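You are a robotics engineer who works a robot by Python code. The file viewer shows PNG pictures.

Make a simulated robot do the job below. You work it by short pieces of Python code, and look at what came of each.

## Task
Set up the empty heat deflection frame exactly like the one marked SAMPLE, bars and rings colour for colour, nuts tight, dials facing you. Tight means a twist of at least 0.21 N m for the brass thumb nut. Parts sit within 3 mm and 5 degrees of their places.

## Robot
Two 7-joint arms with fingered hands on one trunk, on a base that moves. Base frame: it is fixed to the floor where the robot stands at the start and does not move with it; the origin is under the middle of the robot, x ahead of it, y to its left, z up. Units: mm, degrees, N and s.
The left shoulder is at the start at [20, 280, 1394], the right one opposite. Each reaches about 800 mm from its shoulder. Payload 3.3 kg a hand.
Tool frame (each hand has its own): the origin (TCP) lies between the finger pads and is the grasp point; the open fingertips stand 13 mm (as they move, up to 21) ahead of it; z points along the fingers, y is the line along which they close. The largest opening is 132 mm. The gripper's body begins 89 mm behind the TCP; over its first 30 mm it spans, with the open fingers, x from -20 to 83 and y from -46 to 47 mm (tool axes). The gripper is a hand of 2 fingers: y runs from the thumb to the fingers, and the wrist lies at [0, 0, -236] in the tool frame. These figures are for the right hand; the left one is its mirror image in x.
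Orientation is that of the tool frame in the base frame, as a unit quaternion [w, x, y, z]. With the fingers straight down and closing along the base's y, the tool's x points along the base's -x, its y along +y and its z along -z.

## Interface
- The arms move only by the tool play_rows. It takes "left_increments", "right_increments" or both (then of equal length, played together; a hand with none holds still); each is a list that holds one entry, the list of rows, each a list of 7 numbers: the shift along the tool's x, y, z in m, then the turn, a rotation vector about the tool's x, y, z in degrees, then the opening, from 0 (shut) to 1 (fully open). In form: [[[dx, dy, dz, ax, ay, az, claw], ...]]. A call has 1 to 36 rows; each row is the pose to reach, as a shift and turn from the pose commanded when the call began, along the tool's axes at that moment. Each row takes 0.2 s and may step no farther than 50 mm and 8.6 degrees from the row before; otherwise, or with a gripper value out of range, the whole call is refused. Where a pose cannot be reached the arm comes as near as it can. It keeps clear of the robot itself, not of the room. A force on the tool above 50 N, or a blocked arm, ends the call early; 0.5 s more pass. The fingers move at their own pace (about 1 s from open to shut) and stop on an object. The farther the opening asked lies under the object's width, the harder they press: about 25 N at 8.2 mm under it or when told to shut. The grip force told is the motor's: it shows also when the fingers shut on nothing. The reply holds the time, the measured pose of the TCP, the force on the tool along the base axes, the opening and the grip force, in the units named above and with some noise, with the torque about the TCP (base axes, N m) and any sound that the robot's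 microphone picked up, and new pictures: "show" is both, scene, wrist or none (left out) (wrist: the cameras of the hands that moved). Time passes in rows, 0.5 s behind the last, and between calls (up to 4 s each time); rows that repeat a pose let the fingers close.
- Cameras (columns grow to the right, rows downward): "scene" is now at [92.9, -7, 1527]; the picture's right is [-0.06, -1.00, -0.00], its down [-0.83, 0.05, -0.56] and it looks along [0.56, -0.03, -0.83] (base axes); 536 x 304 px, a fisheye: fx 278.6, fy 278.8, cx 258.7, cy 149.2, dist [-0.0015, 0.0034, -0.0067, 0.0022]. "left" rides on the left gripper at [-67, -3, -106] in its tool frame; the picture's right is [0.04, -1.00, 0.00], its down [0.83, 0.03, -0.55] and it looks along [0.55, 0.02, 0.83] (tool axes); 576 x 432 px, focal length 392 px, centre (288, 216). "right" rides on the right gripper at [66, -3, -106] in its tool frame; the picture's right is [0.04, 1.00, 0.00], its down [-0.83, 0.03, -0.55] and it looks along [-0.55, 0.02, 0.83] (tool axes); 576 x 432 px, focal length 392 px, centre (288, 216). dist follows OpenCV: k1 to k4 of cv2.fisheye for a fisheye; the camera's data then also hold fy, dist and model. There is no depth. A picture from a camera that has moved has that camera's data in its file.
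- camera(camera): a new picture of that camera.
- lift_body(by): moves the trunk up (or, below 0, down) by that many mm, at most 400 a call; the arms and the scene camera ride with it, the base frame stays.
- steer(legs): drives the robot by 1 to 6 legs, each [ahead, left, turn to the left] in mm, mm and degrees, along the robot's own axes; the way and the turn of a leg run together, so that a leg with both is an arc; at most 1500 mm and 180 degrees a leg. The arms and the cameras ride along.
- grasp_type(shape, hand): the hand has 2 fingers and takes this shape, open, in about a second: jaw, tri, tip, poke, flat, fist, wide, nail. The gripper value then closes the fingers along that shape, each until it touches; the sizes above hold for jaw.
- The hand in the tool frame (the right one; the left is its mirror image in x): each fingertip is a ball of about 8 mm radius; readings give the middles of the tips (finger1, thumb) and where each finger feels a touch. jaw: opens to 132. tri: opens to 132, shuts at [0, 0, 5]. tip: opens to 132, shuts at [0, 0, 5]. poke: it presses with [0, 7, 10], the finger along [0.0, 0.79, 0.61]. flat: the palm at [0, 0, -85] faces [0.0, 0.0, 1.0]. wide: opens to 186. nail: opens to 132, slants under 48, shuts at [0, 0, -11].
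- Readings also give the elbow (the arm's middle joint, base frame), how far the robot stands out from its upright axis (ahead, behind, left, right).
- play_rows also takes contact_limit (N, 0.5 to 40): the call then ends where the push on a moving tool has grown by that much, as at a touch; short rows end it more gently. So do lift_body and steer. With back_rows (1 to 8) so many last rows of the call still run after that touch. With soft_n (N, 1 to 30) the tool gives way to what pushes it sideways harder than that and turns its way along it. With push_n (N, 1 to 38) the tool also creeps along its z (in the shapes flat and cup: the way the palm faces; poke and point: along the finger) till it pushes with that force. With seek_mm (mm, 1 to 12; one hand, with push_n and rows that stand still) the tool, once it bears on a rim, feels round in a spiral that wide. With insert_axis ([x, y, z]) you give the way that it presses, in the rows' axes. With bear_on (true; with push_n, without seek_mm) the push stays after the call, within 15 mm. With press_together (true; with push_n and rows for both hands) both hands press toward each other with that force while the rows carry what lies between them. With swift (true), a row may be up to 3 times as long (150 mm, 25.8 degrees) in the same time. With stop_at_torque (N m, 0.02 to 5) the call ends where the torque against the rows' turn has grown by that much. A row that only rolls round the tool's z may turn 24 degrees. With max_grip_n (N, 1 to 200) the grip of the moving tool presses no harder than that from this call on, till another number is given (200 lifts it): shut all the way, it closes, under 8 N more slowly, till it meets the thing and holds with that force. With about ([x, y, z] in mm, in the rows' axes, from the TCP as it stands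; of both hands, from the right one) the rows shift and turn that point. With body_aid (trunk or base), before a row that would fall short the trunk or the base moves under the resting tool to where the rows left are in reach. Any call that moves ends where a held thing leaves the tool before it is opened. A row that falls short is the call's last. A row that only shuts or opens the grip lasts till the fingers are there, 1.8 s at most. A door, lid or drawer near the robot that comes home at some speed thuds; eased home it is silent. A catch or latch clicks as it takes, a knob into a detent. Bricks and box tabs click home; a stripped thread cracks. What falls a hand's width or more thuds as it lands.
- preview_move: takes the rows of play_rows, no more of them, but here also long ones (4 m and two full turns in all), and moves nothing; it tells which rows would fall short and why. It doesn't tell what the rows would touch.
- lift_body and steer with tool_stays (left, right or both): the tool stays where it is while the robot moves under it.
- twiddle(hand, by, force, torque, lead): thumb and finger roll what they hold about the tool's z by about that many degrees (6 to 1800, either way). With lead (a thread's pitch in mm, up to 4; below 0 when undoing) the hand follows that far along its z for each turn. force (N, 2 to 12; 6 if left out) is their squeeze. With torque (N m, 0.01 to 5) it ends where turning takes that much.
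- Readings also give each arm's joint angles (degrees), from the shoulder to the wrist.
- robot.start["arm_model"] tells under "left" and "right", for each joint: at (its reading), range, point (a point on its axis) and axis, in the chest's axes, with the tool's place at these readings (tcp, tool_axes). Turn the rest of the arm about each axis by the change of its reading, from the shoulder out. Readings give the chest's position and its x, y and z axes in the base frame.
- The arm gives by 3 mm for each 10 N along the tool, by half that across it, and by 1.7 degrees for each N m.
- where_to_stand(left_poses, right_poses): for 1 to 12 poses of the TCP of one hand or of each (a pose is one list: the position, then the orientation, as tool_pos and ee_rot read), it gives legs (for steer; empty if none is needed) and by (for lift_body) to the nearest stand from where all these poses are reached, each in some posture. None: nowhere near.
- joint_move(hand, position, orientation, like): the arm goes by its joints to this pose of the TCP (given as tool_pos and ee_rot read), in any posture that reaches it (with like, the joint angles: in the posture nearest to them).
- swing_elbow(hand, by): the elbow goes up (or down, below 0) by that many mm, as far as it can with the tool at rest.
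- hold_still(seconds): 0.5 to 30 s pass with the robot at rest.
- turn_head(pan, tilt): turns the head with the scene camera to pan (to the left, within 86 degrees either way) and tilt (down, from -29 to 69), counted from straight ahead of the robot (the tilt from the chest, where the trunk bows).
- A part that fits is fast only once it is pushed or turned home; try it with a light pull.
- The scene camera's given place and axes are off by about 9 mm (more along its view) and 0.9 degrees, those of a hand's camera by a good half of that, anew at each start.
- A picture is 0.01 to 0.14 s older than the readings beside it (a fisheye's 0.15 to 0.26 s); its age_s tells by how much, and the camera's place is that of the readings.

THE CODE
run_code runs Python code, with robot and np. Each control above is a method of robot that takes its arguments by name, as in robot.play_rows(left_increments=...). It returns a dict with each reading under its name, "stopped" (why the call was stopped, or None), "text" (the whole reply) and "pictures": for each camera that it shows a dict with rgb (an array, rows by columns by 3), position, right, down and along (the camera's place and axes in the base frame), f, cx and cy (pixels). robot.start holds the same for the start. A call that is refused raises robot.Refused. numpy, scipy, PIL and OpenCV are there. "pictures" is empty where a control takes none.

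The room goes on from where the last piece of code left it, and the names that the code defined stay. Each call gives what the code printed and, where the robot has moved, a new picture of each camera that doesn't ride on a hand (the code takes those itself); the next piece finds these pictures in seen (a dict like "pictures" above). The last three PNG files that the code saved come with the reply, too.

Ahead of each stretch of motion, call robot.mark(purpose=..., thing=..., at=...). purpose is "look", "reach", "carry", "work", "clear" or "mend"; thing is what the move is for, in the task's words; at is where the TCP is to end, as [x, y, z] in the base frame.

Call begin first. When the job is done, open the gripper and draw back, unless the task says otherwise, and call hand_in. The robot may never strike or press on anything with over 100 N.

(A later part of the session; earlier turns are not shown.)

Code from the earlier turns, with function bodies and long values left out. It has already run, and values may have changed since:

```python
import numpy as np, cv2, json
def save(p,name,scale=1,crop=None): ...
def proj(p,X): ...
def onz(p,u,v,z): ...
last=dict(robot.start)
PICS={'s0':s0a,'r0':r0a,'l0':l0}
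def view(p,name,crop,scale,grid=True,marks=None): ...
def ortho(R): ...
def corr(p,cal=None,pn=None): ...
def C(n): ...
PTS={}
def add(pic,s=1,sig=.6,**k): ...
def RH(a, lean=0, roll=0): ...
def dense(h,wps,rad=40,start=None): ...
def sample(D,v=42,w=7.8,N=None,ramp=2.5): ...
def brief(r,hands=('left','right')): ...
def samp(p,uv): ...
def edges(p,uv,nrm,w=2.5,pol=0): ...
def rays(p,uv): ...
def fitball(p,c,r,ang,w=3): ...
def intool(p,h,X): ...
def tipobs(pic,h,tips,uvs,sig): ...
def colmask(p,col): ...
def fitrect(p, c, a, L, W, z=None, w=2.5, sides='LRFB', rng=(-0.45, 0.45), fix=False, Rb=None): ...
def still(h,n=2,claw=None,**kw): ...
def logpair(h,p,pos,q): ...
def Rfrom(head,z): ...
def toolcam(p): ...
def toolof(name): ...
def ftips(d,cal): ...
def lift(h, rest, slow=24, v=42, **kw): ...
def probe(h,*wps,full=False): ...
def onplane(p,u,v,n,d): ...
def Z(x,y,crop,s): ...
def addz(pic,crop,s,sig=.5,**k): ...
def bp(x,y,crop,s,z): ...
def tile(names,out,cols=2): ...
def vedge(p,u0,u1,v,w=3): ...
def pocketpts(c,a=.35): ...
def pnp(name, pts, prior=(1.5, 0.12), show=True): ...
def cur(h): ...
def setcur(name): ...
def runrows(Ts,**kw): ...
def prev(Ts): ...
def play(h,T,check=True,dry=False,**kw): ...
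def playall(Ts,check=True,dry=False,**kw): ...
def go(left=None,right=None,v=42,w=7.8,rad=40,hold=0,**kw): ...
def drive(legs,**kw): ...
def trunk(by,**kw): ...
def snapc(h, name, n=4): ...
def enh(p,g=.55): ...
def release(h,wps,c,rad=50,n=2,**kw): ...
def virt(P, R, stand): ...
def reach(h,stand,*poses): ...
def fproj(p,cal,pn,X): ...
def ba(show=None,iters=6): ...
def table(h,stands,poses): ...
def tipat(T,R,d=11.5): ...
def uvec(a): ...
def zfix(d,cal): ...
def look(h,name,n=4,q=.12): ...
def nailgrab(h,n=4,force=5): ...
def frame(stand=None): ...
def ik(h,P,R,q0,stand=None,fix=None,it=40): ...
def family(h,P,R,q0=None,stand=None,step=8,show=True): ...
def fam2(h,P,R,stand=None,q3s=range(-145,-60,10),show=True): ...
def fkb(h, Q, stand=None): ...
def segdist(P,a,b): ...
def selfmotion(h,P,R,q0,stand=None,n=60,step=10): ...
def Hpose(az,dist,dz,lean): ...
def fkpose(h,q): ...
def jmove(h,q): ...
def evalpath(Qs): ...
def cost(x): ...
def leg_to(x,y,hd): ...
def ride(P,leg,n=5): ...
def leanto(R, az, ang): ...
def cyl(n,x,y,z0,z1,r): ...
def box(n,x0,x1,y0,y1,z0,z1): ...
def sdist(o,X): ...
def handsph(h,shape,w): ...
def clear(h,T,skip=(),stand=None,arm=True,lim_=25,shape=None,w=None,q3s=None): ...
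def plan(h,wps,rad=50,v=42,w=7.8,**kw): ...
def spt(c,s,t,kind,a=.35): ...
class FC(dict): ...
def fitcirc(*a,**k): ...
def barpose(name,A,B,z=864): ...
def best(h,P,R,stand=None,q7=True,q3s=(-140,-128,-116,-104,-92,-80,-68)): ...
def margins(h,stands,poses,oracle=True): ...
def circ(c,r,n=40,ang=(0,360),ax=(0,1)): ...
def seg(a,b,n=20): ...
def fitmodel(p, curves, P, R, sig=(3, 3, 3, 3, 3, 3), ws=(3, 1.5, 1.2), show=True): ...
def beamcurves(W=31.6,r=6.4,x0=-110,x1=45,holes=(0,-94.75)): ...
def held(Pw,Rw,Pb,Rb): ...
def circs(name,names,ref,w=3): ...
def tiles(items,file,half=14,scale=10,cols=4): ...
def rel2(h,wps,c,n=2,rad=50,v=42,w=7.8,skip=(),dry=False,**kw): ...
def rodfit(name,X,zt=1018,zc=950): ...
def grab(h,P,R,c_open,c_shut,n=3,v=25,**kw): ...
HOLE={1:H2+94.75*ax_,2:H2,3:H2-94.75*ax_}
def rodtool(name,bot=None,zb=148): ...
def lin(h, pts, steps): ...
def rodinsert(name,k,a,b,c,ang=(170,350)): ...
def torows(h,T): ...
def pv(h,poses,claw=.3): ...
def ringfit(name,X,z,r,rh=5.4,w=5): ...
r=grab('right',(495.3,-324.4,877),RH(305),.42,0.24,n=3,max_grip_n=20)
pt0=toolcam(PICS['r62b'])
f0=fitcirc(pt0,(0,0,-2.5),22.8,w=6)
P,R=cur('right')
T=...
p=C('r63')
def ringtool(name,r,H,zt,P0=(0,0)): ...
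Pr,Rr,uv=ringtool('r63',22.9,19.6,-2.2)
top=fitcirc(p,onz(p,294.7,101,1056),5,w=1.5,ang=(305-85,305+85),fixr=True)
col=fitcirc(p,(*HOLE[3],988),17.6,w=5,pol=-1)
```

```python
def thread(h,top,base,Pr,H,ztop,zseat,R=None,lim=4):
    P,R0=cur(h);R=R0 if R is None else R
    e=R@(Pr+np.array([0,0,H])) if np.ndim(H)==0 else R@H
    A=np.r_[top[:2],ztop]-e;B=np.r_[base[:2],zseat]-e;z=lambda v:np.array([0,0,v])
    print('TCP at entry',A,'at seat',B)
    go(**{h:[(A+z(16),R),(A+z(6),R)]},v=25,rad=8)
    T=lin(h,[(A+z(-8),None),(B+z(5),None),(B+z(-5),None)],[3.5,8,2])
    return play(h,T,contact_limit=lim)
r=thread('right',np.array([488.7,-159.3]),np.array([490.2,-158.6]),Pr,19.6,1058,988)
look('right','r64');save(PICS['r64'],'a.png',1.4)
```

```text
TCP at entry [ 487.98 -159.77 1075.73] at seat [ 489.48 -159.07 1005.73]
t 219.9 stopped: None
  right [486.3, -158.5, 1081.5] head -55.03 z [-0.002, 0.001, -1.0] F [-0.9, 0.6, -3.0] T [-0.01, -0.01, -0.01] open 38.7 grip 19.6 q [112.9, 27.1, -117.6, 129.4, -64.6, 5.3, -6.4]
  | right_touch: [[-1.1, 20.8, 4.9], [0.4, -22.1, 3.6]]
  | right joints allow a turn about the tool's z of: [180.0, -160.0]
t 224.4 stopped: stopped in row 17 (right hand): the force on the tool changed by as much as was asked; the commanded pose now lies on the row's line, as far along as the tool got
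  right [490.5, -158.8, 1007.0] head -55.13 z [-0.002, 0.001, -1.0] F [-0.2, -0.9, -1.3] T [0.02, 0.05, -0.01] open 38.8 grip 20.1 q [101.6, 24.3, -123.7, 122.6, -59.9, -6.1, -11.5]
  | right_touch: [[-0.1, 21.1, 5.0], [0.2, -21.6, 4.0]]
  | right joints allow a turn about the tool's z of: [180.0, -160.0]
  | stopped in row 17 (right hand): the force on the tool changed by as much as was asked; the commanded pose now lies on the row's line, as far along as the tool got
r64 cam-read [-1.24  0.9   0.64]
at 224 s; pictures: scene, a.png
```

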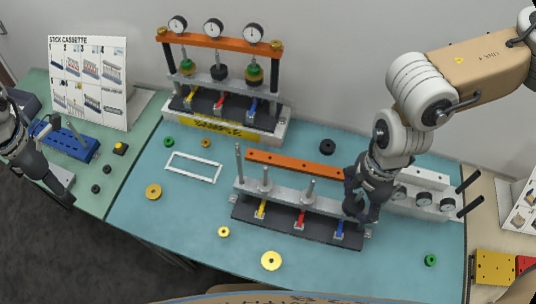

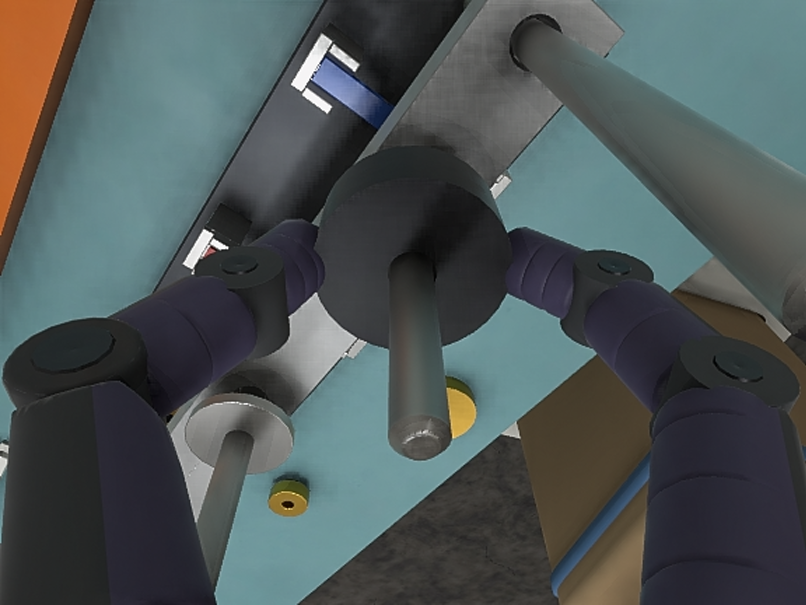

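```python
P,R=cur('right');cyl('ringsC',*HOLE[3],988,1008,23)
robot.mark(purpose='reach',thing='yellow ring for station 3',at=[363,-25,874])
wps=[(P+[0,0,95],R,.44),((410,-70,1085),RH(305),.46),((363.5,-25,970),RH(305),.48),((363.5,-25,908),RH(305),.48)]
rel2('right',wps,.42,n=1,rad=[22,60,20],skip=('ringsC',))
look('right','r65');p=C('r65')
a,b=ringfit('r65',PTS['yelM'],872,22.9)
view(p,'a.png',(130,40,460,290),2.6,marks=np.vstack([a['E'],b['E']]))
```

```text
12 rows; every row is in reach
near: [(19, 'postR', 'body', 0), (21, 'rodC', 'finger', 0), (23, 'collarC', 'finger', 0), (25, 'rodB', 'finger', 5)]
t 228.1 stopped: None
  right [359.9, -25.5, 906.5] head -55.13 z [-0.002, 0.001, -1.0] F [-0.8, -0.1, -0.1] T [0.01, 0.02, -0.04] open 62.8 grip 0.1 q [78.2, -11.0, -121.1, 99.0, -63.1, -16.0, 4.4]
  | right joints allow a turn about the tool's z of: [170.0, -80.0]
r65 cam-cmd [-2.99 -1.24 -1.97] read-cmd [-3.6 -0.5 -1.5] rot [ 0.04  0.03 -0.01]
outer (array([363.02, -25.12, 872.  ]), np.float64(22.73), 0.1, 60)
hole (array([362.99, -25.19, 872.  ]), np.float64(5.51), 0.1, 60)
at 228 s; pictures: scene, a.png
```

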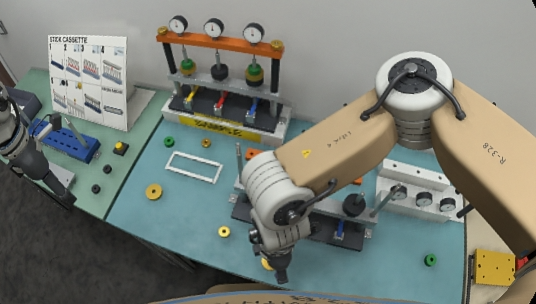

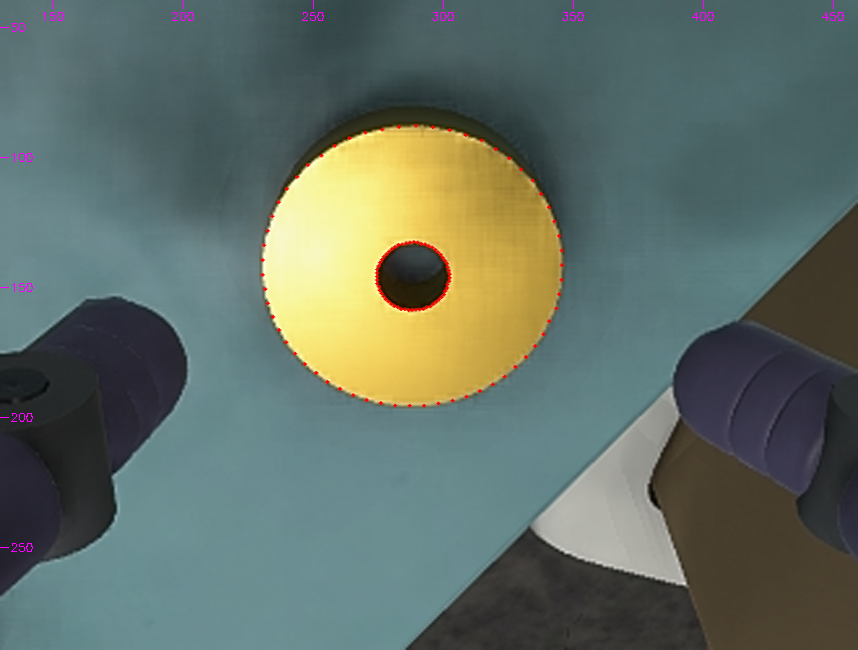

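```python
Pw,Rw,uv=fitmodel(p,[circ((0,0,0),22.9,70),circ((0,0,0),5.55,40)],(363,-25.1,872),RH(305),sig=(3,3,3,.01,.01,.01))
for H in(9,10,11,12):
    f=fitcirc(p,Pw-[0,0,H],22.9,w=2,ang=(305-50,305+50),fixr=True);print(H,f['X']-Pw)
go(right=[((*Pw[:2],879),RH(305),.42)],v=25)
r=play('right',lin('right',[((*Pw[:2],869),None)],[1.5]),contact_limit=2)
r=still('right',3,claw=.24,max_grip_n=16)
look('right','r66');Pr,Rr,uv=ringtool('r66',22.9,10.5,1.5)
view(toolcam(PICS['r66']),'a.png',(150,80,450,300),3,marks=uv)
```

```text
fit [362.72 -24.77 870.89] turn [ 0. -0. -0.] res [(70, 0.1), (40, 0.12)] sd [0.05 0.06 0.17 0.01 0.01 0.01]
9 [ 0.21 -0.31 -9.  ]
10 [  0.07  -0.11 -10.  ]
11 [ -0.08   0.08 -11.  ]
12 [ -0.23   0.27 -12.  ]
t 229.1 stopped: None
  right [361.7, -24.6, 878.4] head -55.03 z [-0.002, 0.001, -1.0] F [-0.1, -1.0, 0.7] T [-0.01, 0.0, -0.01] open 55.0 grip 0.1 q [72.7, -10.1, -120.8, 93.4, -63.3, -18.8, -1.3]
  | right joints allow a turn about the tool's z of: [180.0, -70.0]
t 230.8 stopped: stopped in row 6 (right hand): the force on the tool changed by as much as was asked; the commanded pose now lies on the row's line, as far along as the tool got
  right [363.4, -24.1, 875.0] head -55.03 z [-0.003, -0.001, -1.0] F [0.7, 0.8, 1.7] T [-0.04, 0.05, -0.02] open 55.3 grip 0.0 q [72.1, -10.2, -121.3, 92.3, -62.6, -18.9, -2.3]
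  | right_touch: [[-0.3, 36.1, 13.7], -]
  | right joints allow a turn about the tool's z of: [180.0, -70.0]
  | stopped in row 6 (right hand): the force on the tool changed by as much as was asked; the commanded pose now lies on the row's line, as far along as the tool got
t 231.9 stopped: None
  right [363.3, -25.2, 874.4] head -55.13 z [-0.002, 0.001, -1.0] F [-0.5, 0.3, 0.3] T [-0.03, 0.03, 0.01] open 41.8 grip 16.0 q [72.0, -10.2, -121.4, 92.2, -62.5, -19.0, -2.3]
  | left_mean force: [-0.02, 0.25, 0.25]
  | right_mean force: [-0.17, -0.05, 0.65]
  | right_touch: [[-0.4, 22.8, 5.1], [2.7, -23.3, 4.1]]
  | right joints allow a turn about the tool's z of: [180.0, -70.0]
r66 cam-read [ 0.53 -0.98 -1.25]
fit [ 0.   -0.22  2.78] turn [ 0.37  0.19 -0.  ] res [(61, 0.1), (40, 0.11), (28, 0.13)] sd [0.06 0.03 0.14 0.26 0.23 0.01]
at 232 s; pictures: scene, a.png
```

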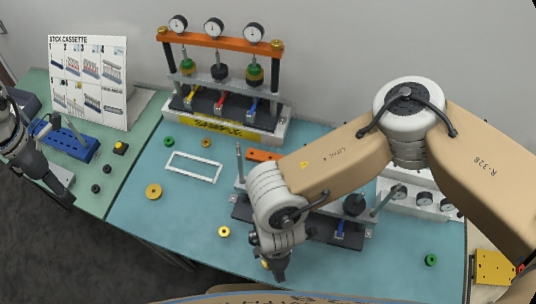

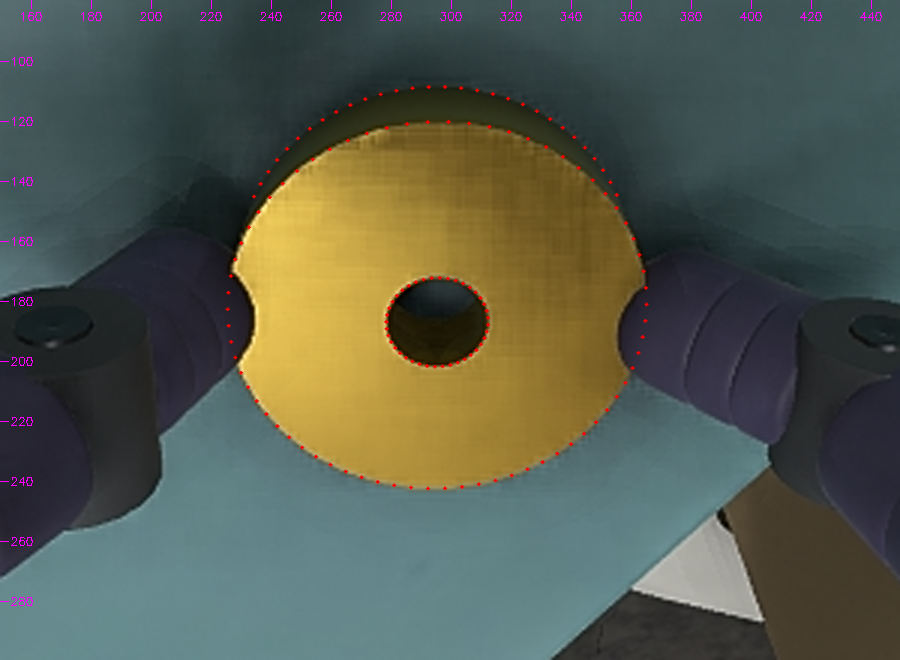

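```python
P,R=cur('right')
robot.mark(purpose='carry',thing='yellow ring for station 3',at=[490,-159,1022])
r=play('right',lin('right',[(P+[0,0,20],None)],[7]))
look('right','r67');Pr,Rr,uv=ringtool('r67',22.9,10.5,2.8)
T=plan('right',[((372,-35,1000),RH(305)),((420,-85,1110),RH(305)),((*HOLE[3]+uvec(305)[:2]*-14,1112),RH(305))],rad=[60,50],v=32)
```

```text
t 232.9 stopped: None
  right [361.9, -24.6, 893.3] head -55.13 z [-0.002, 0.001, -1.0] F [-0.8, -0.6, -2.0] T [0.01, 0.0, 0.01] open 41.7 grip 15.9 q [74.5, -9.6, -119.0, 96.1, -65.2, -18.2, 0.8]
  | right_touch: [[-1.2, 23.3, 4.3], [2.2, -22.5, 4.2]]
  | right joints allow a turn about the tool's z of: [180.0, -90.0]
r67 cam-cmd [-0.39  1.54  1.58] read-cmd [-1.79  1.33 -0.16] rot [-0.03  0.03  0.03]
fit [-0.03 -0.23  2.88] turn [ 0.61  0.32 -0.  ] res [(63, 0.11), (40, 0.1), (30, 0.16)] sd [0.07 0.03 0.14 0.27 0.22 0.01]
13 rows; every row is in reach
near: []
at 233 s; pictures: scene
```

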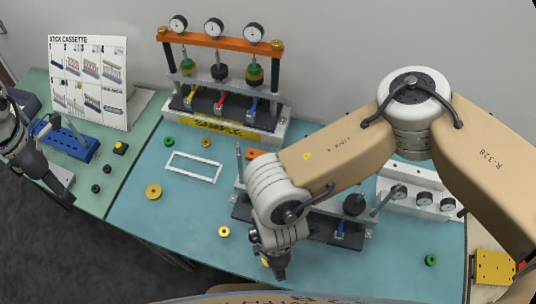

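```python
play('right',T)
look('right','r68');p=C('r68');Pr,Rr,uv=ringtool('r68',22.9,10.5,2.9)
def rodtop(name,X,z=1058):
    p=C(name);best_=None
    for dx in(-2,0,2):
        for dy in(-2,0,2):
            o=fitcirc(p,(X[0]+dx,X[1]+dy,z),2.5,w=2,fixr=True,n=40)
            if o is None: continue
            e=proj(p,circ(o['X'],2.5,40)[0]);nr=e-o['uv'];nr/=np.linalg.norm(nr,axis=1)[:,None]
            g=np.minimum(np.linalg.norm(samp(p,(e+nr*1.2)[:,None])-samp(p,(e-nr*1.2)[:,None]),axis=2),40).mean()
            if best_ is None or g>best_[0]: best_=(g,o)
    o=best_[1];print('rod top',o['X'],round(best_[0],1),o['rms']);return o
top=rodtop('r68',(489.5,-159))
view(p,'a.png',(220,40,380,260),4,marks=np.vstack([uv,proj(p,circ(top['X'],2.5,12)[0]),proj(p,circ(top['X']-[0,0,2.5],5,20)[0])]))
```

```text
t 235.8 stopped: None
  right [483.6, -145.0, 1112.3] head -54.51 z [-0.001, 0.003, -1.0] F [0.3, -0.4, -1.6] T [0.01, 0.0, 0.02] open 41.3 grip 16.1 q [114.9, 26.5, -110.0, 129.2, -69.4, 11.7, -4.6]
  | right_touch: [[-1.2, 21.7, 4.1], [1.9, -22.8, 4.0]]
  | right joints allow a turn about the tool's z of: [170.0, -170.0]
r68 cam-cmd [2.34 0.91 0.62] read-cmd [0.75 1.28 0.3 ] rot [0.19 0.05 0.41]
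fit [-0.09 -0.28  3.09] turn [ 0.61  0.25 -0.  ] res [(60, 0.1), (40, 0.1), (30, 0.1)] sd [0.06 0.03 0.14 0.26 0.21 0.01]
rod top [ 488.43 -158.96 1058.  ] 40.0 0.22882107649335848
at 236 s; pictures: scene, a.png
```

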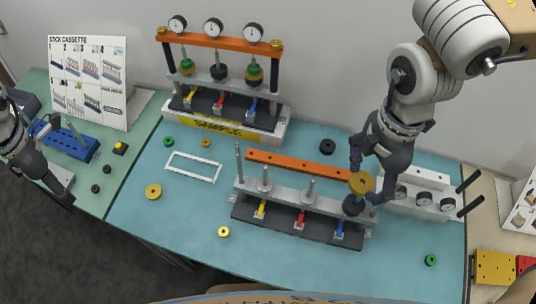

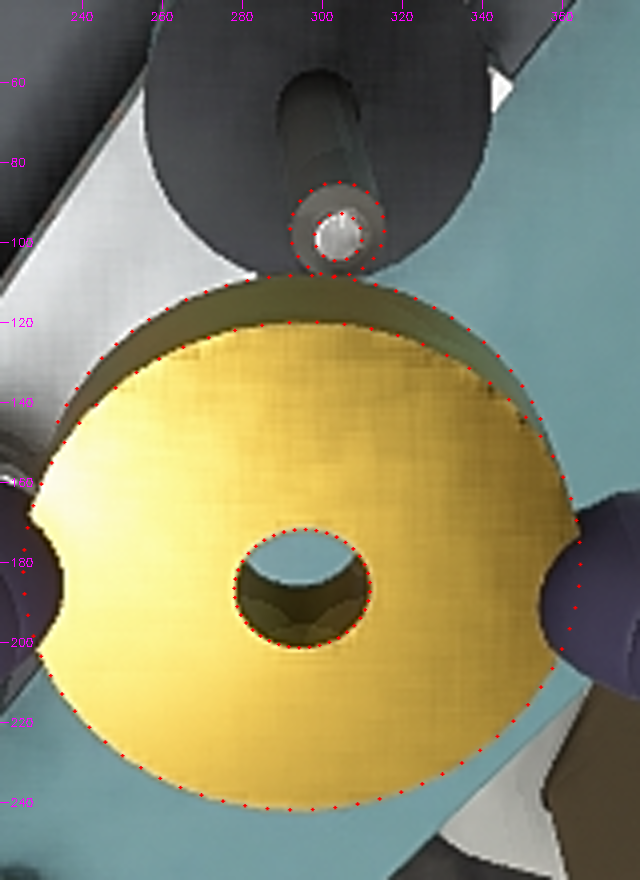

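```python
r=thread('right',top['X'],top['X']+[1.0,.3,0],Pr,10.5,1058,1008.5,lim=3.5)
look('right','r69');save(PICS['r69'],'a.png',1.2)
```

```text
TCP at entry [ 488.27 -159.24 1071.59] at seat [ 489.27 -158.94 1022.09]
t 236.9 stopped: None
  right [488.5, -158.3, 1077.7] head -54.67 z [0.001, 0.002, -1.0] F [0.0, -0.4, -0.8] T [-0.02, -0.01, 0.03] open 41.3 grip 16.4 q [109.8, 28.3, -113.5, 128.8, -68.5, 4.8, -7.7]
  | right_touch: [[-0.7, 22.5, 4.1], [0.5, -22.9, 3.5]]
  | right joints allow a turn about the tool's z of: [180.0, -160.0]
t 240.7 stopped: stopped in row 14 (right hand): the force on the tool changed by as much as was asked; the commanded pose now lies on the row's line, as far along as the tool got
  right [489.1, -157.9, 1023.0] head -54.67 z [0.004, 0.003, -1.0] F [0.4, 0.4, -0.8] T [0.03, 0.01, 0.0] open 40.9 grip 16.6 q [101.6, 26.4, -118.4, 124.2, -64.9, -4.3, -11.2]
  | right_touch: [[-1.7, 21.6, 3.5], [1.6, -21.7, 4.3]]
  | right joints allow a turn about the tool's z of: [180.0, -160.0]
  | stopped in row 14 (right hand): the force on the tool changed by as much as was asked; the commanded pose now lies on the row's line, as far along as the tool got
r69 cam-read [ 0.56 -0.35 -0.54]
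at 241 s; pictures: scene, a.png
```

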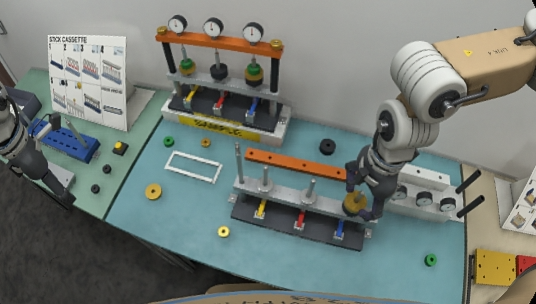

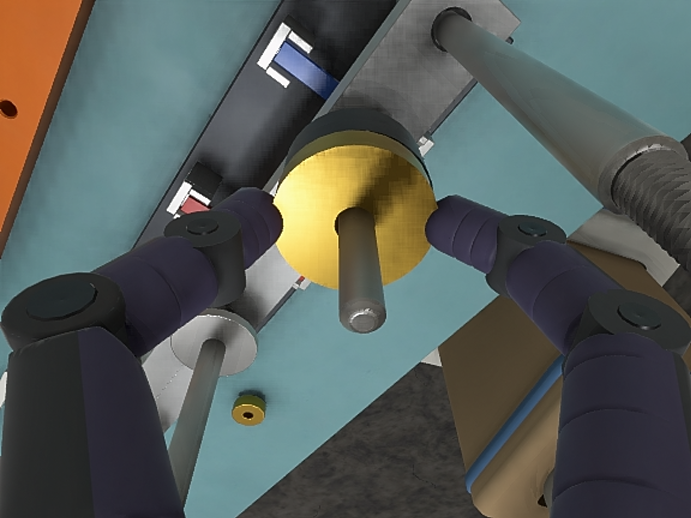

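```python
P,R=cur('right');cyl('ringsC',*HOLE[3],988,1019,23)
robot.mark(purpose='reach',thing='green ring for station 3',at=[453,-428,874])
wps=[(P+[0,0,130],R,.42),((503,-290,1155),RH(305),.4),((458,-425,985),RH(305),.38),((452.8,-428.3,908),RH(305),.38)]
rel2('right',wps,.42,n=1,rad=[28,60,30],skip=('ringsC',))
look('right','r70');p=C('r70')
a,b=ringfit('r70',PTS['greenR'],873,16)
view(p,'a.png',(130,40,460,290),2.6,marks=np.vstack([a['E'],b['E']]))
for H in(11,12,13,14):
    f=fitcirc(p,a['X']-[0,0,H],a['r'],w=2,ang=(305-50,305+50),fixr=True);print(H,f['X']-a['X'])
```

```text
16 rows; every row is in reach
near: [(21, 'rodC', 'finger', 0)]
t 245.3 stopped: None
  right [454.5, -428.7, 908.3] head -55.03 z [-0.005, 0.003, -1.0] F [-0.2, -0.1, 0.1] T [0.0, 0.0, -0.02] open 51.1 grip 0.0 q [78.4, 84.1, -126.4, 120.9, -46.6, -23.4, -77.3]
  | right joints allow a turn about the tool's z of: [250.0, -90.0]
r70 cam-cmd [ 3.02 -2.2  -0.48] read-cmd [ 1.7 -0.4  0.3] rot [ 0.14  0.19 -0.04]
outer (array([ 452.21, -427.85,  873.  ]), np.float64(16.0), 0.11, 42)
hole (array([ 452.2 , -427.81,  873.  ]), np.float64(5.58), 0.09, 60)
11 [  0.58  -0.65 -11.  ]
12 [  0.36  -0.42 -12.  ]
13 [  0.15  -0.19 -13.  ]
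14 [ -0.07   0.05 -14.  ]
at 245 s; pictures: scene, a.png
```

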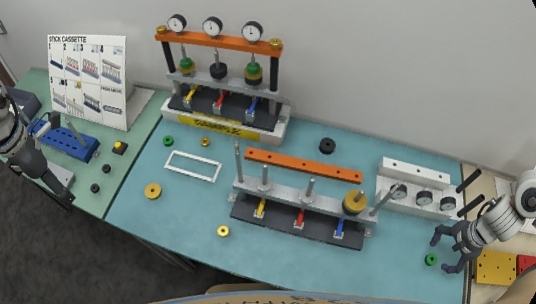

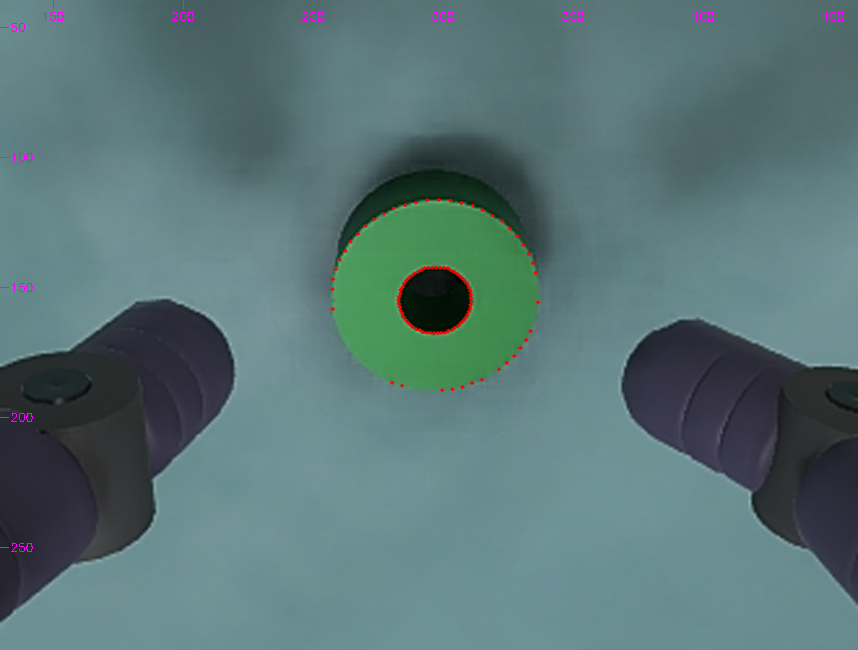

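```python
r=grab('right',(452.2,-427.8,874.6),RH(305),.32,0.14,n=3,max_grip_n=16)
assert 24<r['right_opening']<33 and r['right_finger_force']>12
look('right','r71');Pr,Rr,uv=ringtool('r71',16,13.7,1)
assert Pr[2]<2.6
P,R=cur('right')
robot.mark(purpose='carry',thing='green ring for station 3',at=[489,-159,1034])
lift('right',[((462,-420,990),RH(305)),((508,-290,1160),RH(305)),((497,-175,1158),RH(305)),((*HOLE[3]+uvec(305)[:2]*-10,1112),RH(305))],slow=16,rad=[50,60,25],v=36)
look('right','r72');p=C('r72');Pr,Rr,uv=ringtool('r72',16,13.7,Pr[2])
top=rodtop('r72',(489,-159))
view(p,'a.png',(220,40,380,260),4,marks=np.vstack([uv,proj(p,circ(top['X'],2.5,12)[0]),proj(p,circ(top['X']-[0,0,2.5],5,20)[0])]))
```

```text
t 248.2 stopped: None
  right [450.1, -425.8, 874.0] head -55.03 z [0.007, -0.004, -1.0] F [-0.5, -0.4, 0.3] T [0.03, 0.02, 0.04] open 29.2 grip 7.7 q [71.6, 78.2, -128.6, 116.1, -37.0, -25.6, -78.5]
  | left_mean force: [0.1, -0.34, -0.16]
  | right_mean force: [-0.1, 0.02, 0.93]
  | right_touch: [[1.5, 16.9, 5.7], [1.7, -16.3, 4.4]]
  | right joints allow a turn about the tool's z of: [250.0, -90.0]
Traceback (most recent call last):
  File "code147", line 3, in <module>
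    assert 24<r['right_opening']<33 and r['right_finger_force']>12
           ^^^^^^^^^^^^^^^^^^^^^^^^^^^^^^^^^^^^^^^^^^^^^^^^^^^^^^^
AssertionError
at 248 s; pictures: scene
```

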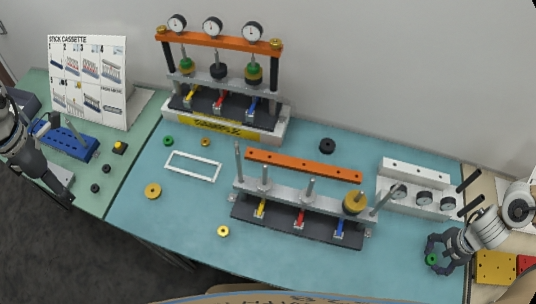

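```python
r=still('right',1);look('right','r71');Pr,Rr,uv=ringtool('r71',16,13.7,1)
view(toolcam(PICS['r71']),'a.png',(150,80,450,300),3,marks=uv)
```

```text
t 248.5 stopped: None
  right [450.1, -425.8, 873.9] head -55.03 z [0.004, -0.005, -1.0] F [0.7, -0.7, 0.5] T [-0.02, 0.04, 0.02] open 29.2 grip 7.2 q [71.6, 78.2, -128.6, 116.1, -37.0, -25.6, -78.5]
  | left_mean force: [-0.1, 0.3, 0.03]
  | right_mean force: [0.32, -0.81, 0.5]
  | right_touch: [[0.4, 16.9, 5.7], [2.2, -16.1, 4.5]]
  | right joints allow a turn about the tool's z of: [250.0, -90.0]
r71 cam-cmd [-1.02  2.37 -0.04] read-cmd [-2.1  2.  -0.7] rot [-0.18 -0.28 -0.01]
fit [1.74 0.48 0.63] turn [-0.17 -0.21 -0.  ] res [(64, 0.11), (40, 0.08), (30, 0.13)] sd [0.07 0.03 0.15 0.28 0.2  0.01]
at 249 s; pictures: scene, a.png
```

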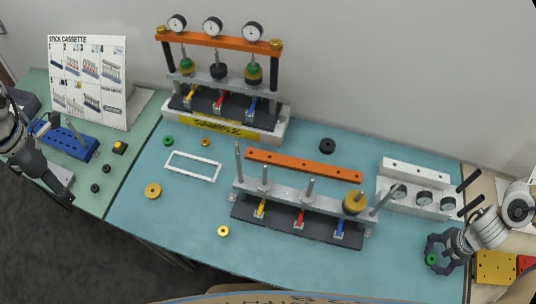

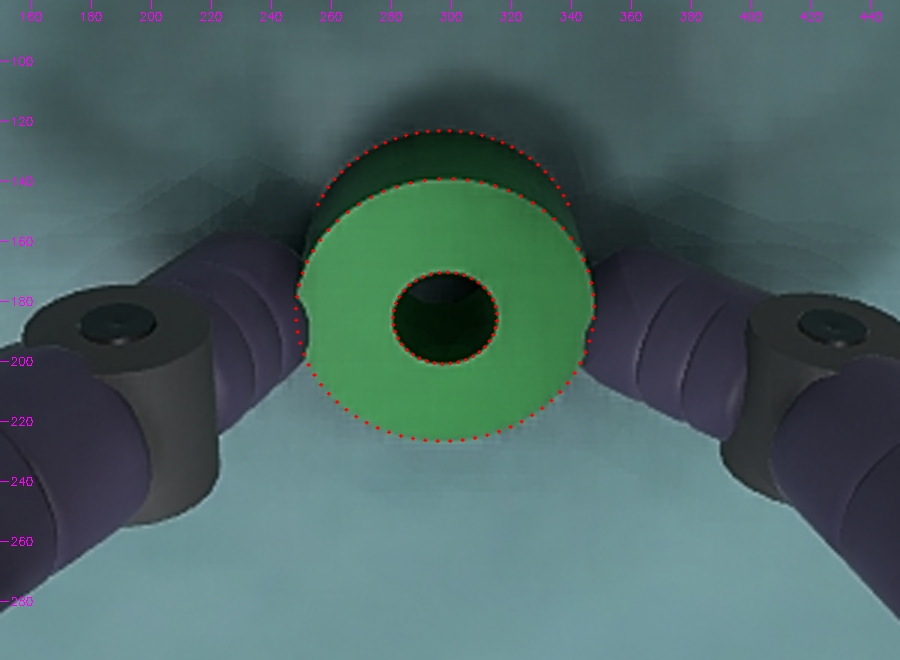

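```python
robot.mark(purpose='carry',thing='green ring for station 3',at=[489,-159,1034])
r=lift('right',[((462,-420,990),RH(305)),((508,-290,1160),RH(305)),((497,-175,1158),RH(305)),((*HOLE[3]+uvec(305)[:2]*-11,1112),RH(305))],slow=16,rad=[50,60,25],v=34)
look('right','r72');p=C('r72');Pr,Rr,uv=ringtool('r72',16,13.7,Pr[2],Pr[:2])
top=rodtop('r72',(489,-159))
view(p,'a.png',(220,40,380,260),4,marks=np.vstack([uv,proj(p,circ(top['X'],2.5,12)[0]),proj(p,circ(top['X']-[0,0,2.5],5,20)[0])]))
```

```text
t 253.4 stopped: None
  right [482.0, -146.6, 1112.3] head -55.03 z [-0.001, 0.003, -1.0] F [-0.2, -0.1, -1.0] T [0.0, 0.01, -0.03] open 27.3 grip 16.1 q [118.1, 26.0, -114.2, 130.3, -65.2, 11.7, -3.5]
  | right_touch: [[1.6, 15.7, 4.3], [1.8, -15.2, 3.7]]
  | right joints allow a turn about the tool's z of: [170.0, -170.0]
r72 cam-cmd [-2.28 -0.45  2.06] read-cmd [-2.57  2.14  0.3 ] rot [ 0.23  0.03 -0.01]
fit [2.94 0.7  0.26] turn [ 1.34 -0.43  0.  ] res [(59, 0.16), (40, 0.13), (28, 0.17)] sd [0.08 0.03 0.16 0.31 0.23 0.01]
rod top [ 489.92 -158.54 1058.  ] 38.9 0.2758540929079579
at 253 s; pictures: scene, a.png
```

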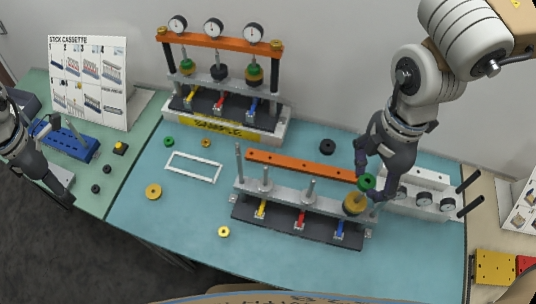

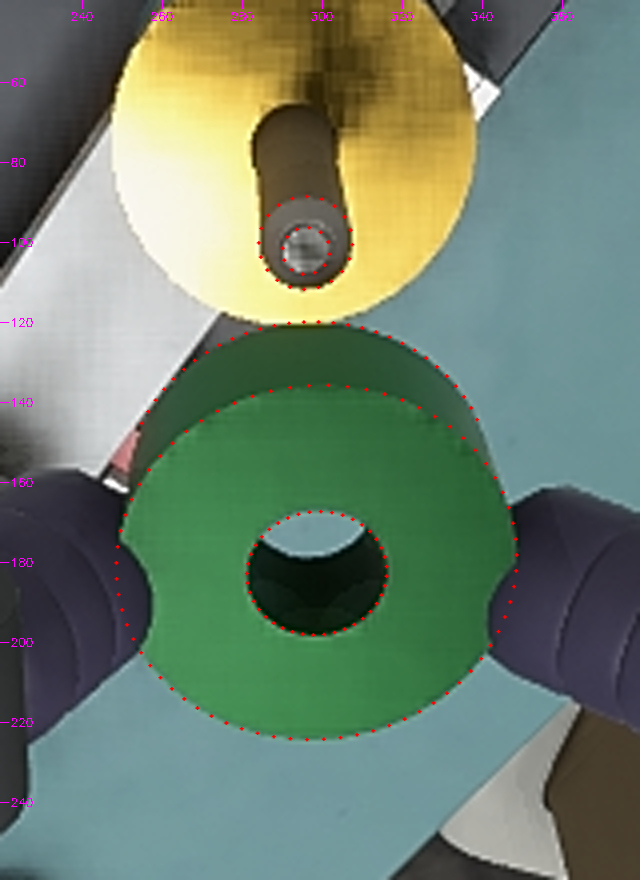

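```python
r=thread('right',top['X'],top['X']+[.7,.2,0],Pr+[0,-.3,0],13.7,1058,1019,lim=3.5)
look('right','r73');save(PICS['r73'],'a.png',1.2)
```

```text
TCP at entry [ 488.57 -155.96 1071.97] at seat [ 489.27 -155.76 1032.97]
t 254.6 stopped: None
  right [486.7, -156.0, 1076.1] head -55.03 z [-0.001, 0.003, -1.0] F [-0.2, 0.5, -0.9] T [-0.03, 0.0, -0.02] open 27.3 grip 15.3 q [112.5, 26.5, -117.5, 128.8, -64.3, 5.0, -6.4]
  | right_touch: [[1.8, 16.0, 4.5], [1.7, -14.7, 3.3]]
  | right joints allow a turn about the tool's z of: [180.0, -160.0]
t 257.8 stopped: stopped in row 12 (right hand): the force on the tool changed by as much as was asked; the commanded pose now lies on the row's line, as far along as the tool got
  right [486.6, -154.7, 1032.8] head -55.18 z [-0.001, 0.003, -1.0] F [-0.1, 0.6, 1.0] T [-0.02, -0.03, 0.0] open 27.2 grip 15.6 q [105.1, 25.2, -120.4, 125.2, -62.6, -2.3, -9.2]
  | right_touch: [[1.5, 15.8, 4.9], [2.2, -14.5, 4.1]]
  | right joints allow a turn about the tool's z of: [180.0, -160.0]
  | stopped in row 12 (right hand): the force on the tool changed by as much as was asked; the commanded pose now lies on the row's line, as far along as the tool got
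r73 cam-read [ 1.65 -0.66  0.97]
at 258 s; pictures: scene, a.png
```

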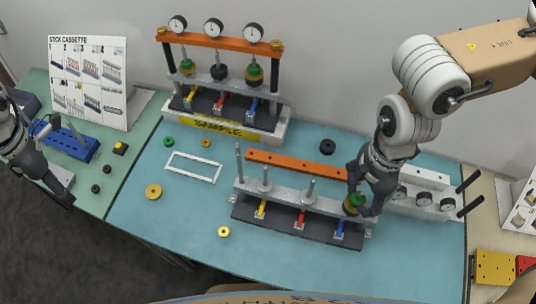

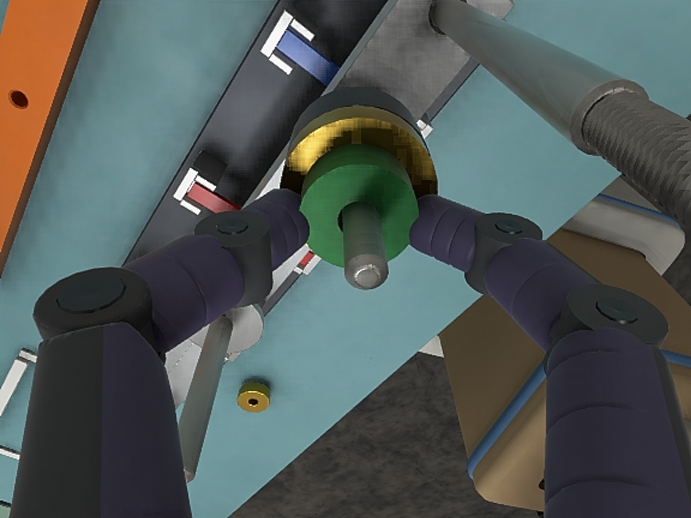

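```python
P,R=cur('right');cyl('ringsC',*HOLE[3],988,1033,23)
robot.mark(purpose='reach',thing='black ring for station 2',at=[713,-90,877])
RB=RH(360,20)
wps=[(P+[0,0,68],R,.34),((590,-125,1090),RH(325,5),.42),((700,-92,975),RH(355,18),.48),((708,-89.8,912),RB,.48)]
rel2('right',wps,.32,n=1,rad=[18,60,30],skip=('ringsC',))
look('right','r74');p=C('r74')
a,b=ringfit('r74',np.array([713.1,-89.8]),879.6,22.9)
view(p,'a.png',(130,40,460,290),2.6,marks=np.vstack([a['E'],b['E']]))
print(last['chest position'])
```

```text
13 rows; every row is in reach
near: [(15, 'rodC', 'finger', 0), (19, 'postR', 'finger', 3)]
t 261.6 stopped: None
  right [707.4, -88.3, 911.8] head 0.02 z [0.343, -0.002, -0.939] F [-0.1, -0.5, 0.3] T [-0.02, 0.0, 0.01] open 62.1 grip 0.1 q [79.9, 7.9, -121.9, 57.5, -51.1, -11.5, -105.1]
  | right joints allow a turn about the tool's z of: [360.0, -80.0]
r74 cam-cmd [1.29 1.94 0.2 ] read-cmd [-0.6  1.5 -0.2] rot [-0.2  -0.12 -0.08]
outer (array([712.69, -90.18, 879.6 ]), np.float64(22.95), 0.09, 45)
hole (array([712.71, -90.19, 879.6 ]), np.float64(5.64), 0.1, 57)
[142.8, -63.7, 1375.7]
at 262 s; pictures: scene, a.png
```

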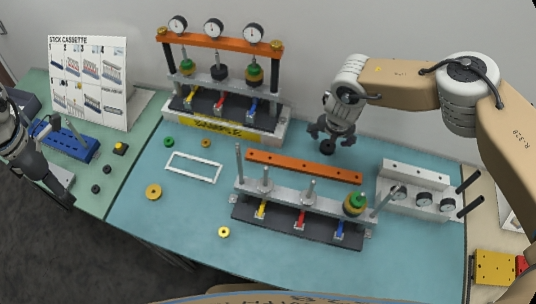

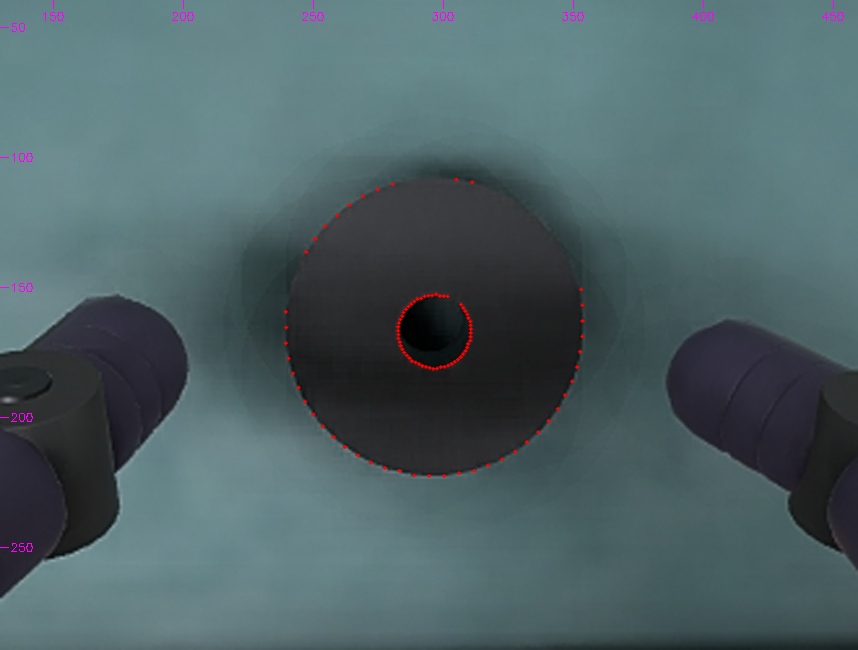

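```python
def ringtool2(name,r,H,P0,R0,bottom=None):
    pt=toolcam(PICS[name]);cs=[circ((0,0,0),r,70),circ((0,0,0),5.6,40)]+([circ((0,0,H),r,30,ang=bottom)] if bottom else [])
    return fitmodel(pt,cs,P0,R0,sig=(3,3,2,1,3,.01),ws=(7,3,1.5))
r=grab('right',(711.2,-90.2,876.4),RB,.42,0.22,n=3,max_grip_n=20)
assert 36<r['right_opening']<46 and r['right_finger_force']>12
look('right','r75');P,R=cur('right');Pr,Rr,uv=ringtool2('r75',22.9,19.6,R.T@(np.array([712.7,-90.2,879.6])-P),R.T@RH(360))
robot.mark(purpose='carry',thing='black ring for station 2',at=[489,-63,1005])
T=plan('right',[(P+[0,0,50],R),((620,-75,1100),RB),((542,-63,1104),RB)],rad=[40,60],v=40)
play('right',T)
look('right','r76');p=C('r76');Pr,Rr,uv=ringtool2('r76',22.9,19.6,Pr,Rr)
top=rodtop('r76',HOLE[2]);col=fitcirc(p,(*HOLE[2],988),17.6,w=5,pol=-1);print(col['X'],col['r'],col['rms'])
view(p,'a.png',(180,90,420,360),3.5,marks=np.vstack([uv,proj(p,circ(top['X'],2.5,12)[0]),proj(p,circ(top['X']-[0,0,2.5],5,20)[0])]))
```

```text
t 264.0 stopped: None
  right [711.2, -89.6, 875.5] head 0.20 z [0.341, 0.005, -0.94] F [0.2, 1.1, 0.2] T [0.0, 0.01, 0.0] open 38.6 grip 8.9 q [74.3, 5.0, -124.2, 47.7, -45.8, -8.7, -109.2]
  | left_mean force: [-0.32, -0.13, 0.09]
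  | right_mean force: [-0.06, -0.02, 0.2]
  | right_touch: [[0.7, 21.9, 5.0], [-0.4, -20.8, 4.9]]
  | right joints allow a turn about the tool's z of: [360.0, -80.0]
Traceback (most recent call last):
  File "code152", line 6, in <module>
    assert 36<r['right_opening']<46 and r['right_finger_force']>12
           ^^^^^^^^^^^^^^^^^^^^^^^^^^^^^^^^^^^^^^^^^^^^^^^^^^^^^^^
AssertionError
at 264 s; pictures: scene
```

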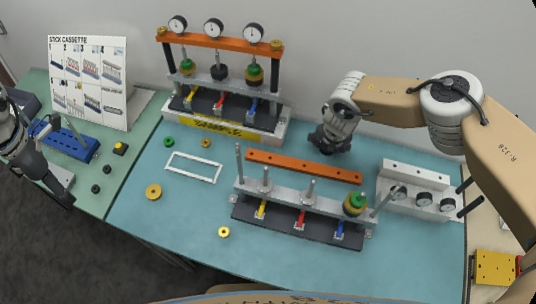

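```python
look('right','r75');P,R=cur('right');Pr,Rr,uv=ringtool2('r75',22.9,19.6,R.T@(np.array([712.7,-90.2,879.6])-P),R.T@RH(360))
print('ring top world',P+R@Pr,'tips world',[P+R@np.array(t) for t in last['right_fingertips']])
view(toolcam(PICS['r75']),'a.png',(150,80,450,300),3,marks=uv)
```

```text
r75 cam-cmd [ 0.36  0.03 -2.81] read-cmd [ 0.   0.6 -0.9] rot [0.22 0.1  0.31]
fit [ 2.79  0.01 -3.69] turn [-0.12 -0.01  0.  ] res [(68, 0.16), (39, 0.13)] sd [0.08 0.04 0.16 0.5  0.59 0.01]
ring top world [712.7  -90.14 879.7 ] tips world [array([ 713.08, -117.39,  870.45]), array([712.86, -62.99, 871.63])]
at 264 s; pictures: a.png
```

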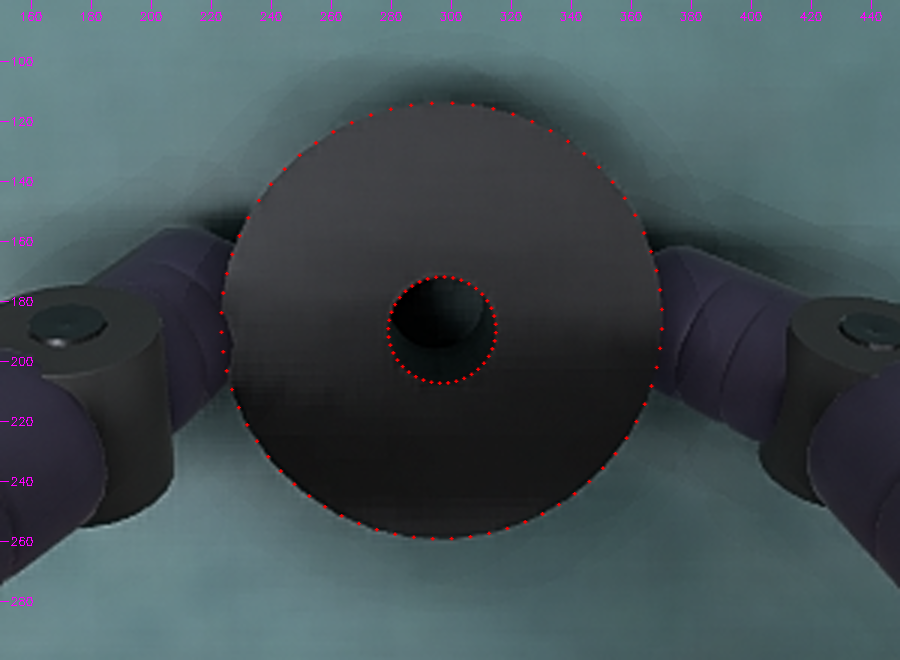

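```python
robot.mark(purpose='carry',thing='black ring for station 2',at=[489,-63,1005])
r=lift('right',[((690,-87,960),RB),((620,-75,1100),RB),((542,-63,1104),RB)],slow=16,rad=[40,60],v=34)
look('right','r76');p=C('r76');Pr,Rr,uv=ringtool2('r76',22.9,19.6,Pr,Rr)
top=rodtop('r76',HOLE[2]);col=fitcirc(p,(*HOLE[2],988),17.6,w=5,pol=-1);print(col['X'],col['r'],col['rms'])
view(p,'a.png',(180,90,420,360),3.5,marks=np.vstack([uv,proj(p,circ(top['X'],2.5,12)[0]),proj(p,circ(top['X']-[0,0,2.5],5,20)[0])]))
```

```text
t 267.1 stopped: None
  right [541.9, -62.4, 1105.4] head -0.06 z [0.341, -0.006, -0.94] F [-0.2, 0.4, -1.6] T [0.01, 0.04, -0.02] open 37.6 grip 19.6 q [115.9, 3.5, -115.9, 116.1, -70.5, -2.3, -50.7]
  | right_touch: [[0.2, 21.7, 5.4], [0.1, -20.9, 4.1]]
  | right joints allow a turn about the tool's z of: [220.0, -120.0]
r76 cam-cmd [ 1.12 -1.53  1.86] read-cmd [-0.1  0.6  1.4] rot [-0.32  0.01 -0.14]
fit [ 2.55  0.51 -3.29] turn [0.53 0.13 0.  ] res [(64, 0.13), (32, 0.17)] sd [0.07 0.04 0.16 0.56 0.64 0.01]
rod top [ 487.72  -62.42 1058.  ] 33.1 0.6728614708935923
[489.41 -62.68 988.  ] 17.293963605424747 0.11134135330397746
at 267 s; pictures: scene, a.png
```

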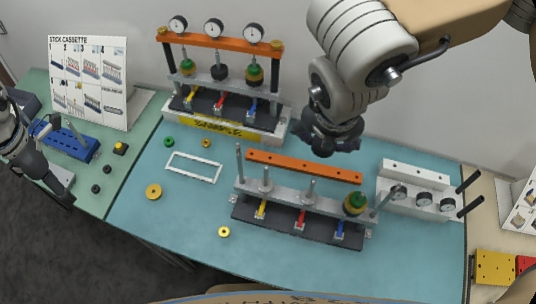

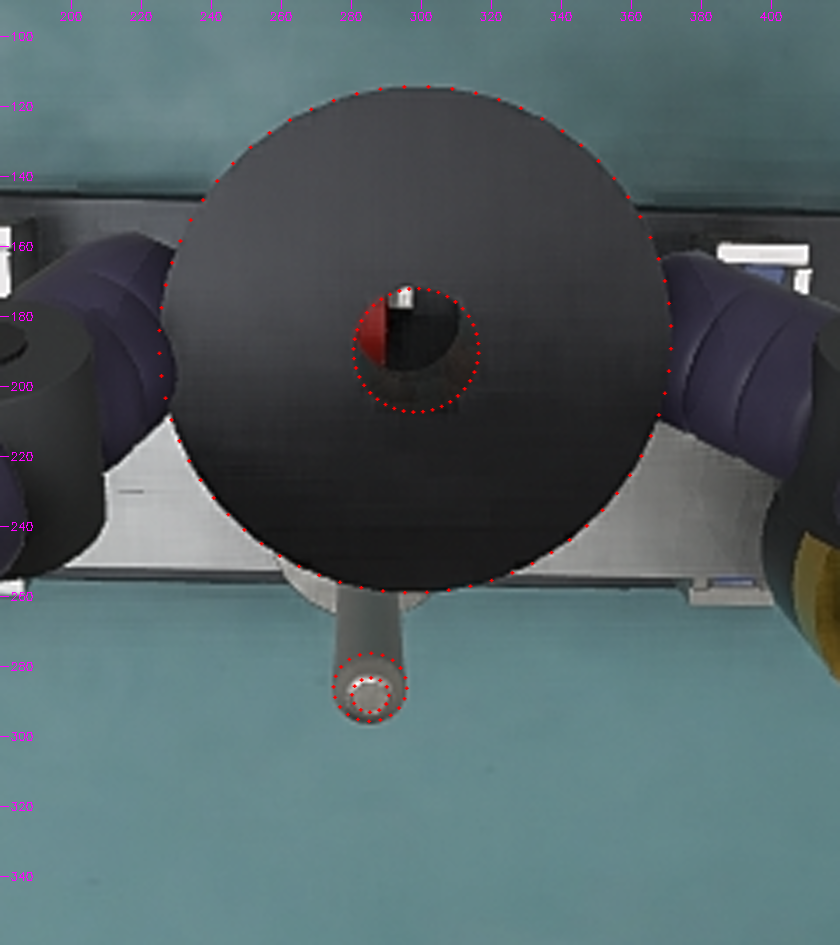

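```python
P,R=cur('right');print('ring axis',(R@Rr)[:,2])
r=thread('right',top['X']+[.2,0,0],np.array([489.2,-62.6]),Pr,Pr+Rr@[0,0,19.6],1058,988.5,lim=4.5)
look('right','r77');save(PICS['r77'],'a.png',1.2)
```

```text
ring axis [ 0. -0. -1.]
TCP at entry [ 486.58  -61.88 1073.64] at seat [ 487.86  -62.06 1004.14]
t 268.5 stopped: None
  right [484.7, -61.7, 1079.5] head -0.08 z [0.339, -0.004, -0.941] F [0.5, -0.3, -2.3] T [0.01, 0.02, -0.01] open 37.6 grip 20.5 q [116.1, -5.8, -117.3, 123.6, -68.1, -4.9, -34.9]
  | right_touch: [[0.3, 22.1, 4.7], [0.6, -20.9, 3.3]]
  | right joints allow a turn about the tool's z of: [210.0, -130.0]
t 272.9 stopped: stopped in row 17 (right hand): the force on the tool changed by as much as was asked; the commanded pose now lies on the row's line, as far along as the tool got
  right [486.7, -61.4, 1003.5] head -0.04 z [0.341, -0.008, -0.94] F [0.1, -0.2, -1.1] T [-0.05, -0.01, 0.0] open 37.6 grip 19.4 q [101.9, -8.1, -124.0, 115.8, -68.7, -16.5, -38.1]
  | right_touch: [[0.3, 22.1, 4.9], [-0.2, -21.4, 3.6]]
  | right joints allow a turn about the tool's z of: [210.0, -130.0]
  | stopped in row 17 (right hand): the force on the tool changed by as much as was asked; the commanded pose now lies on the row's line, as far along as the tool got
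r77 cam-read [0.88 0.9  0.1 ]
at 273 s; pictures: scene, a.png
```

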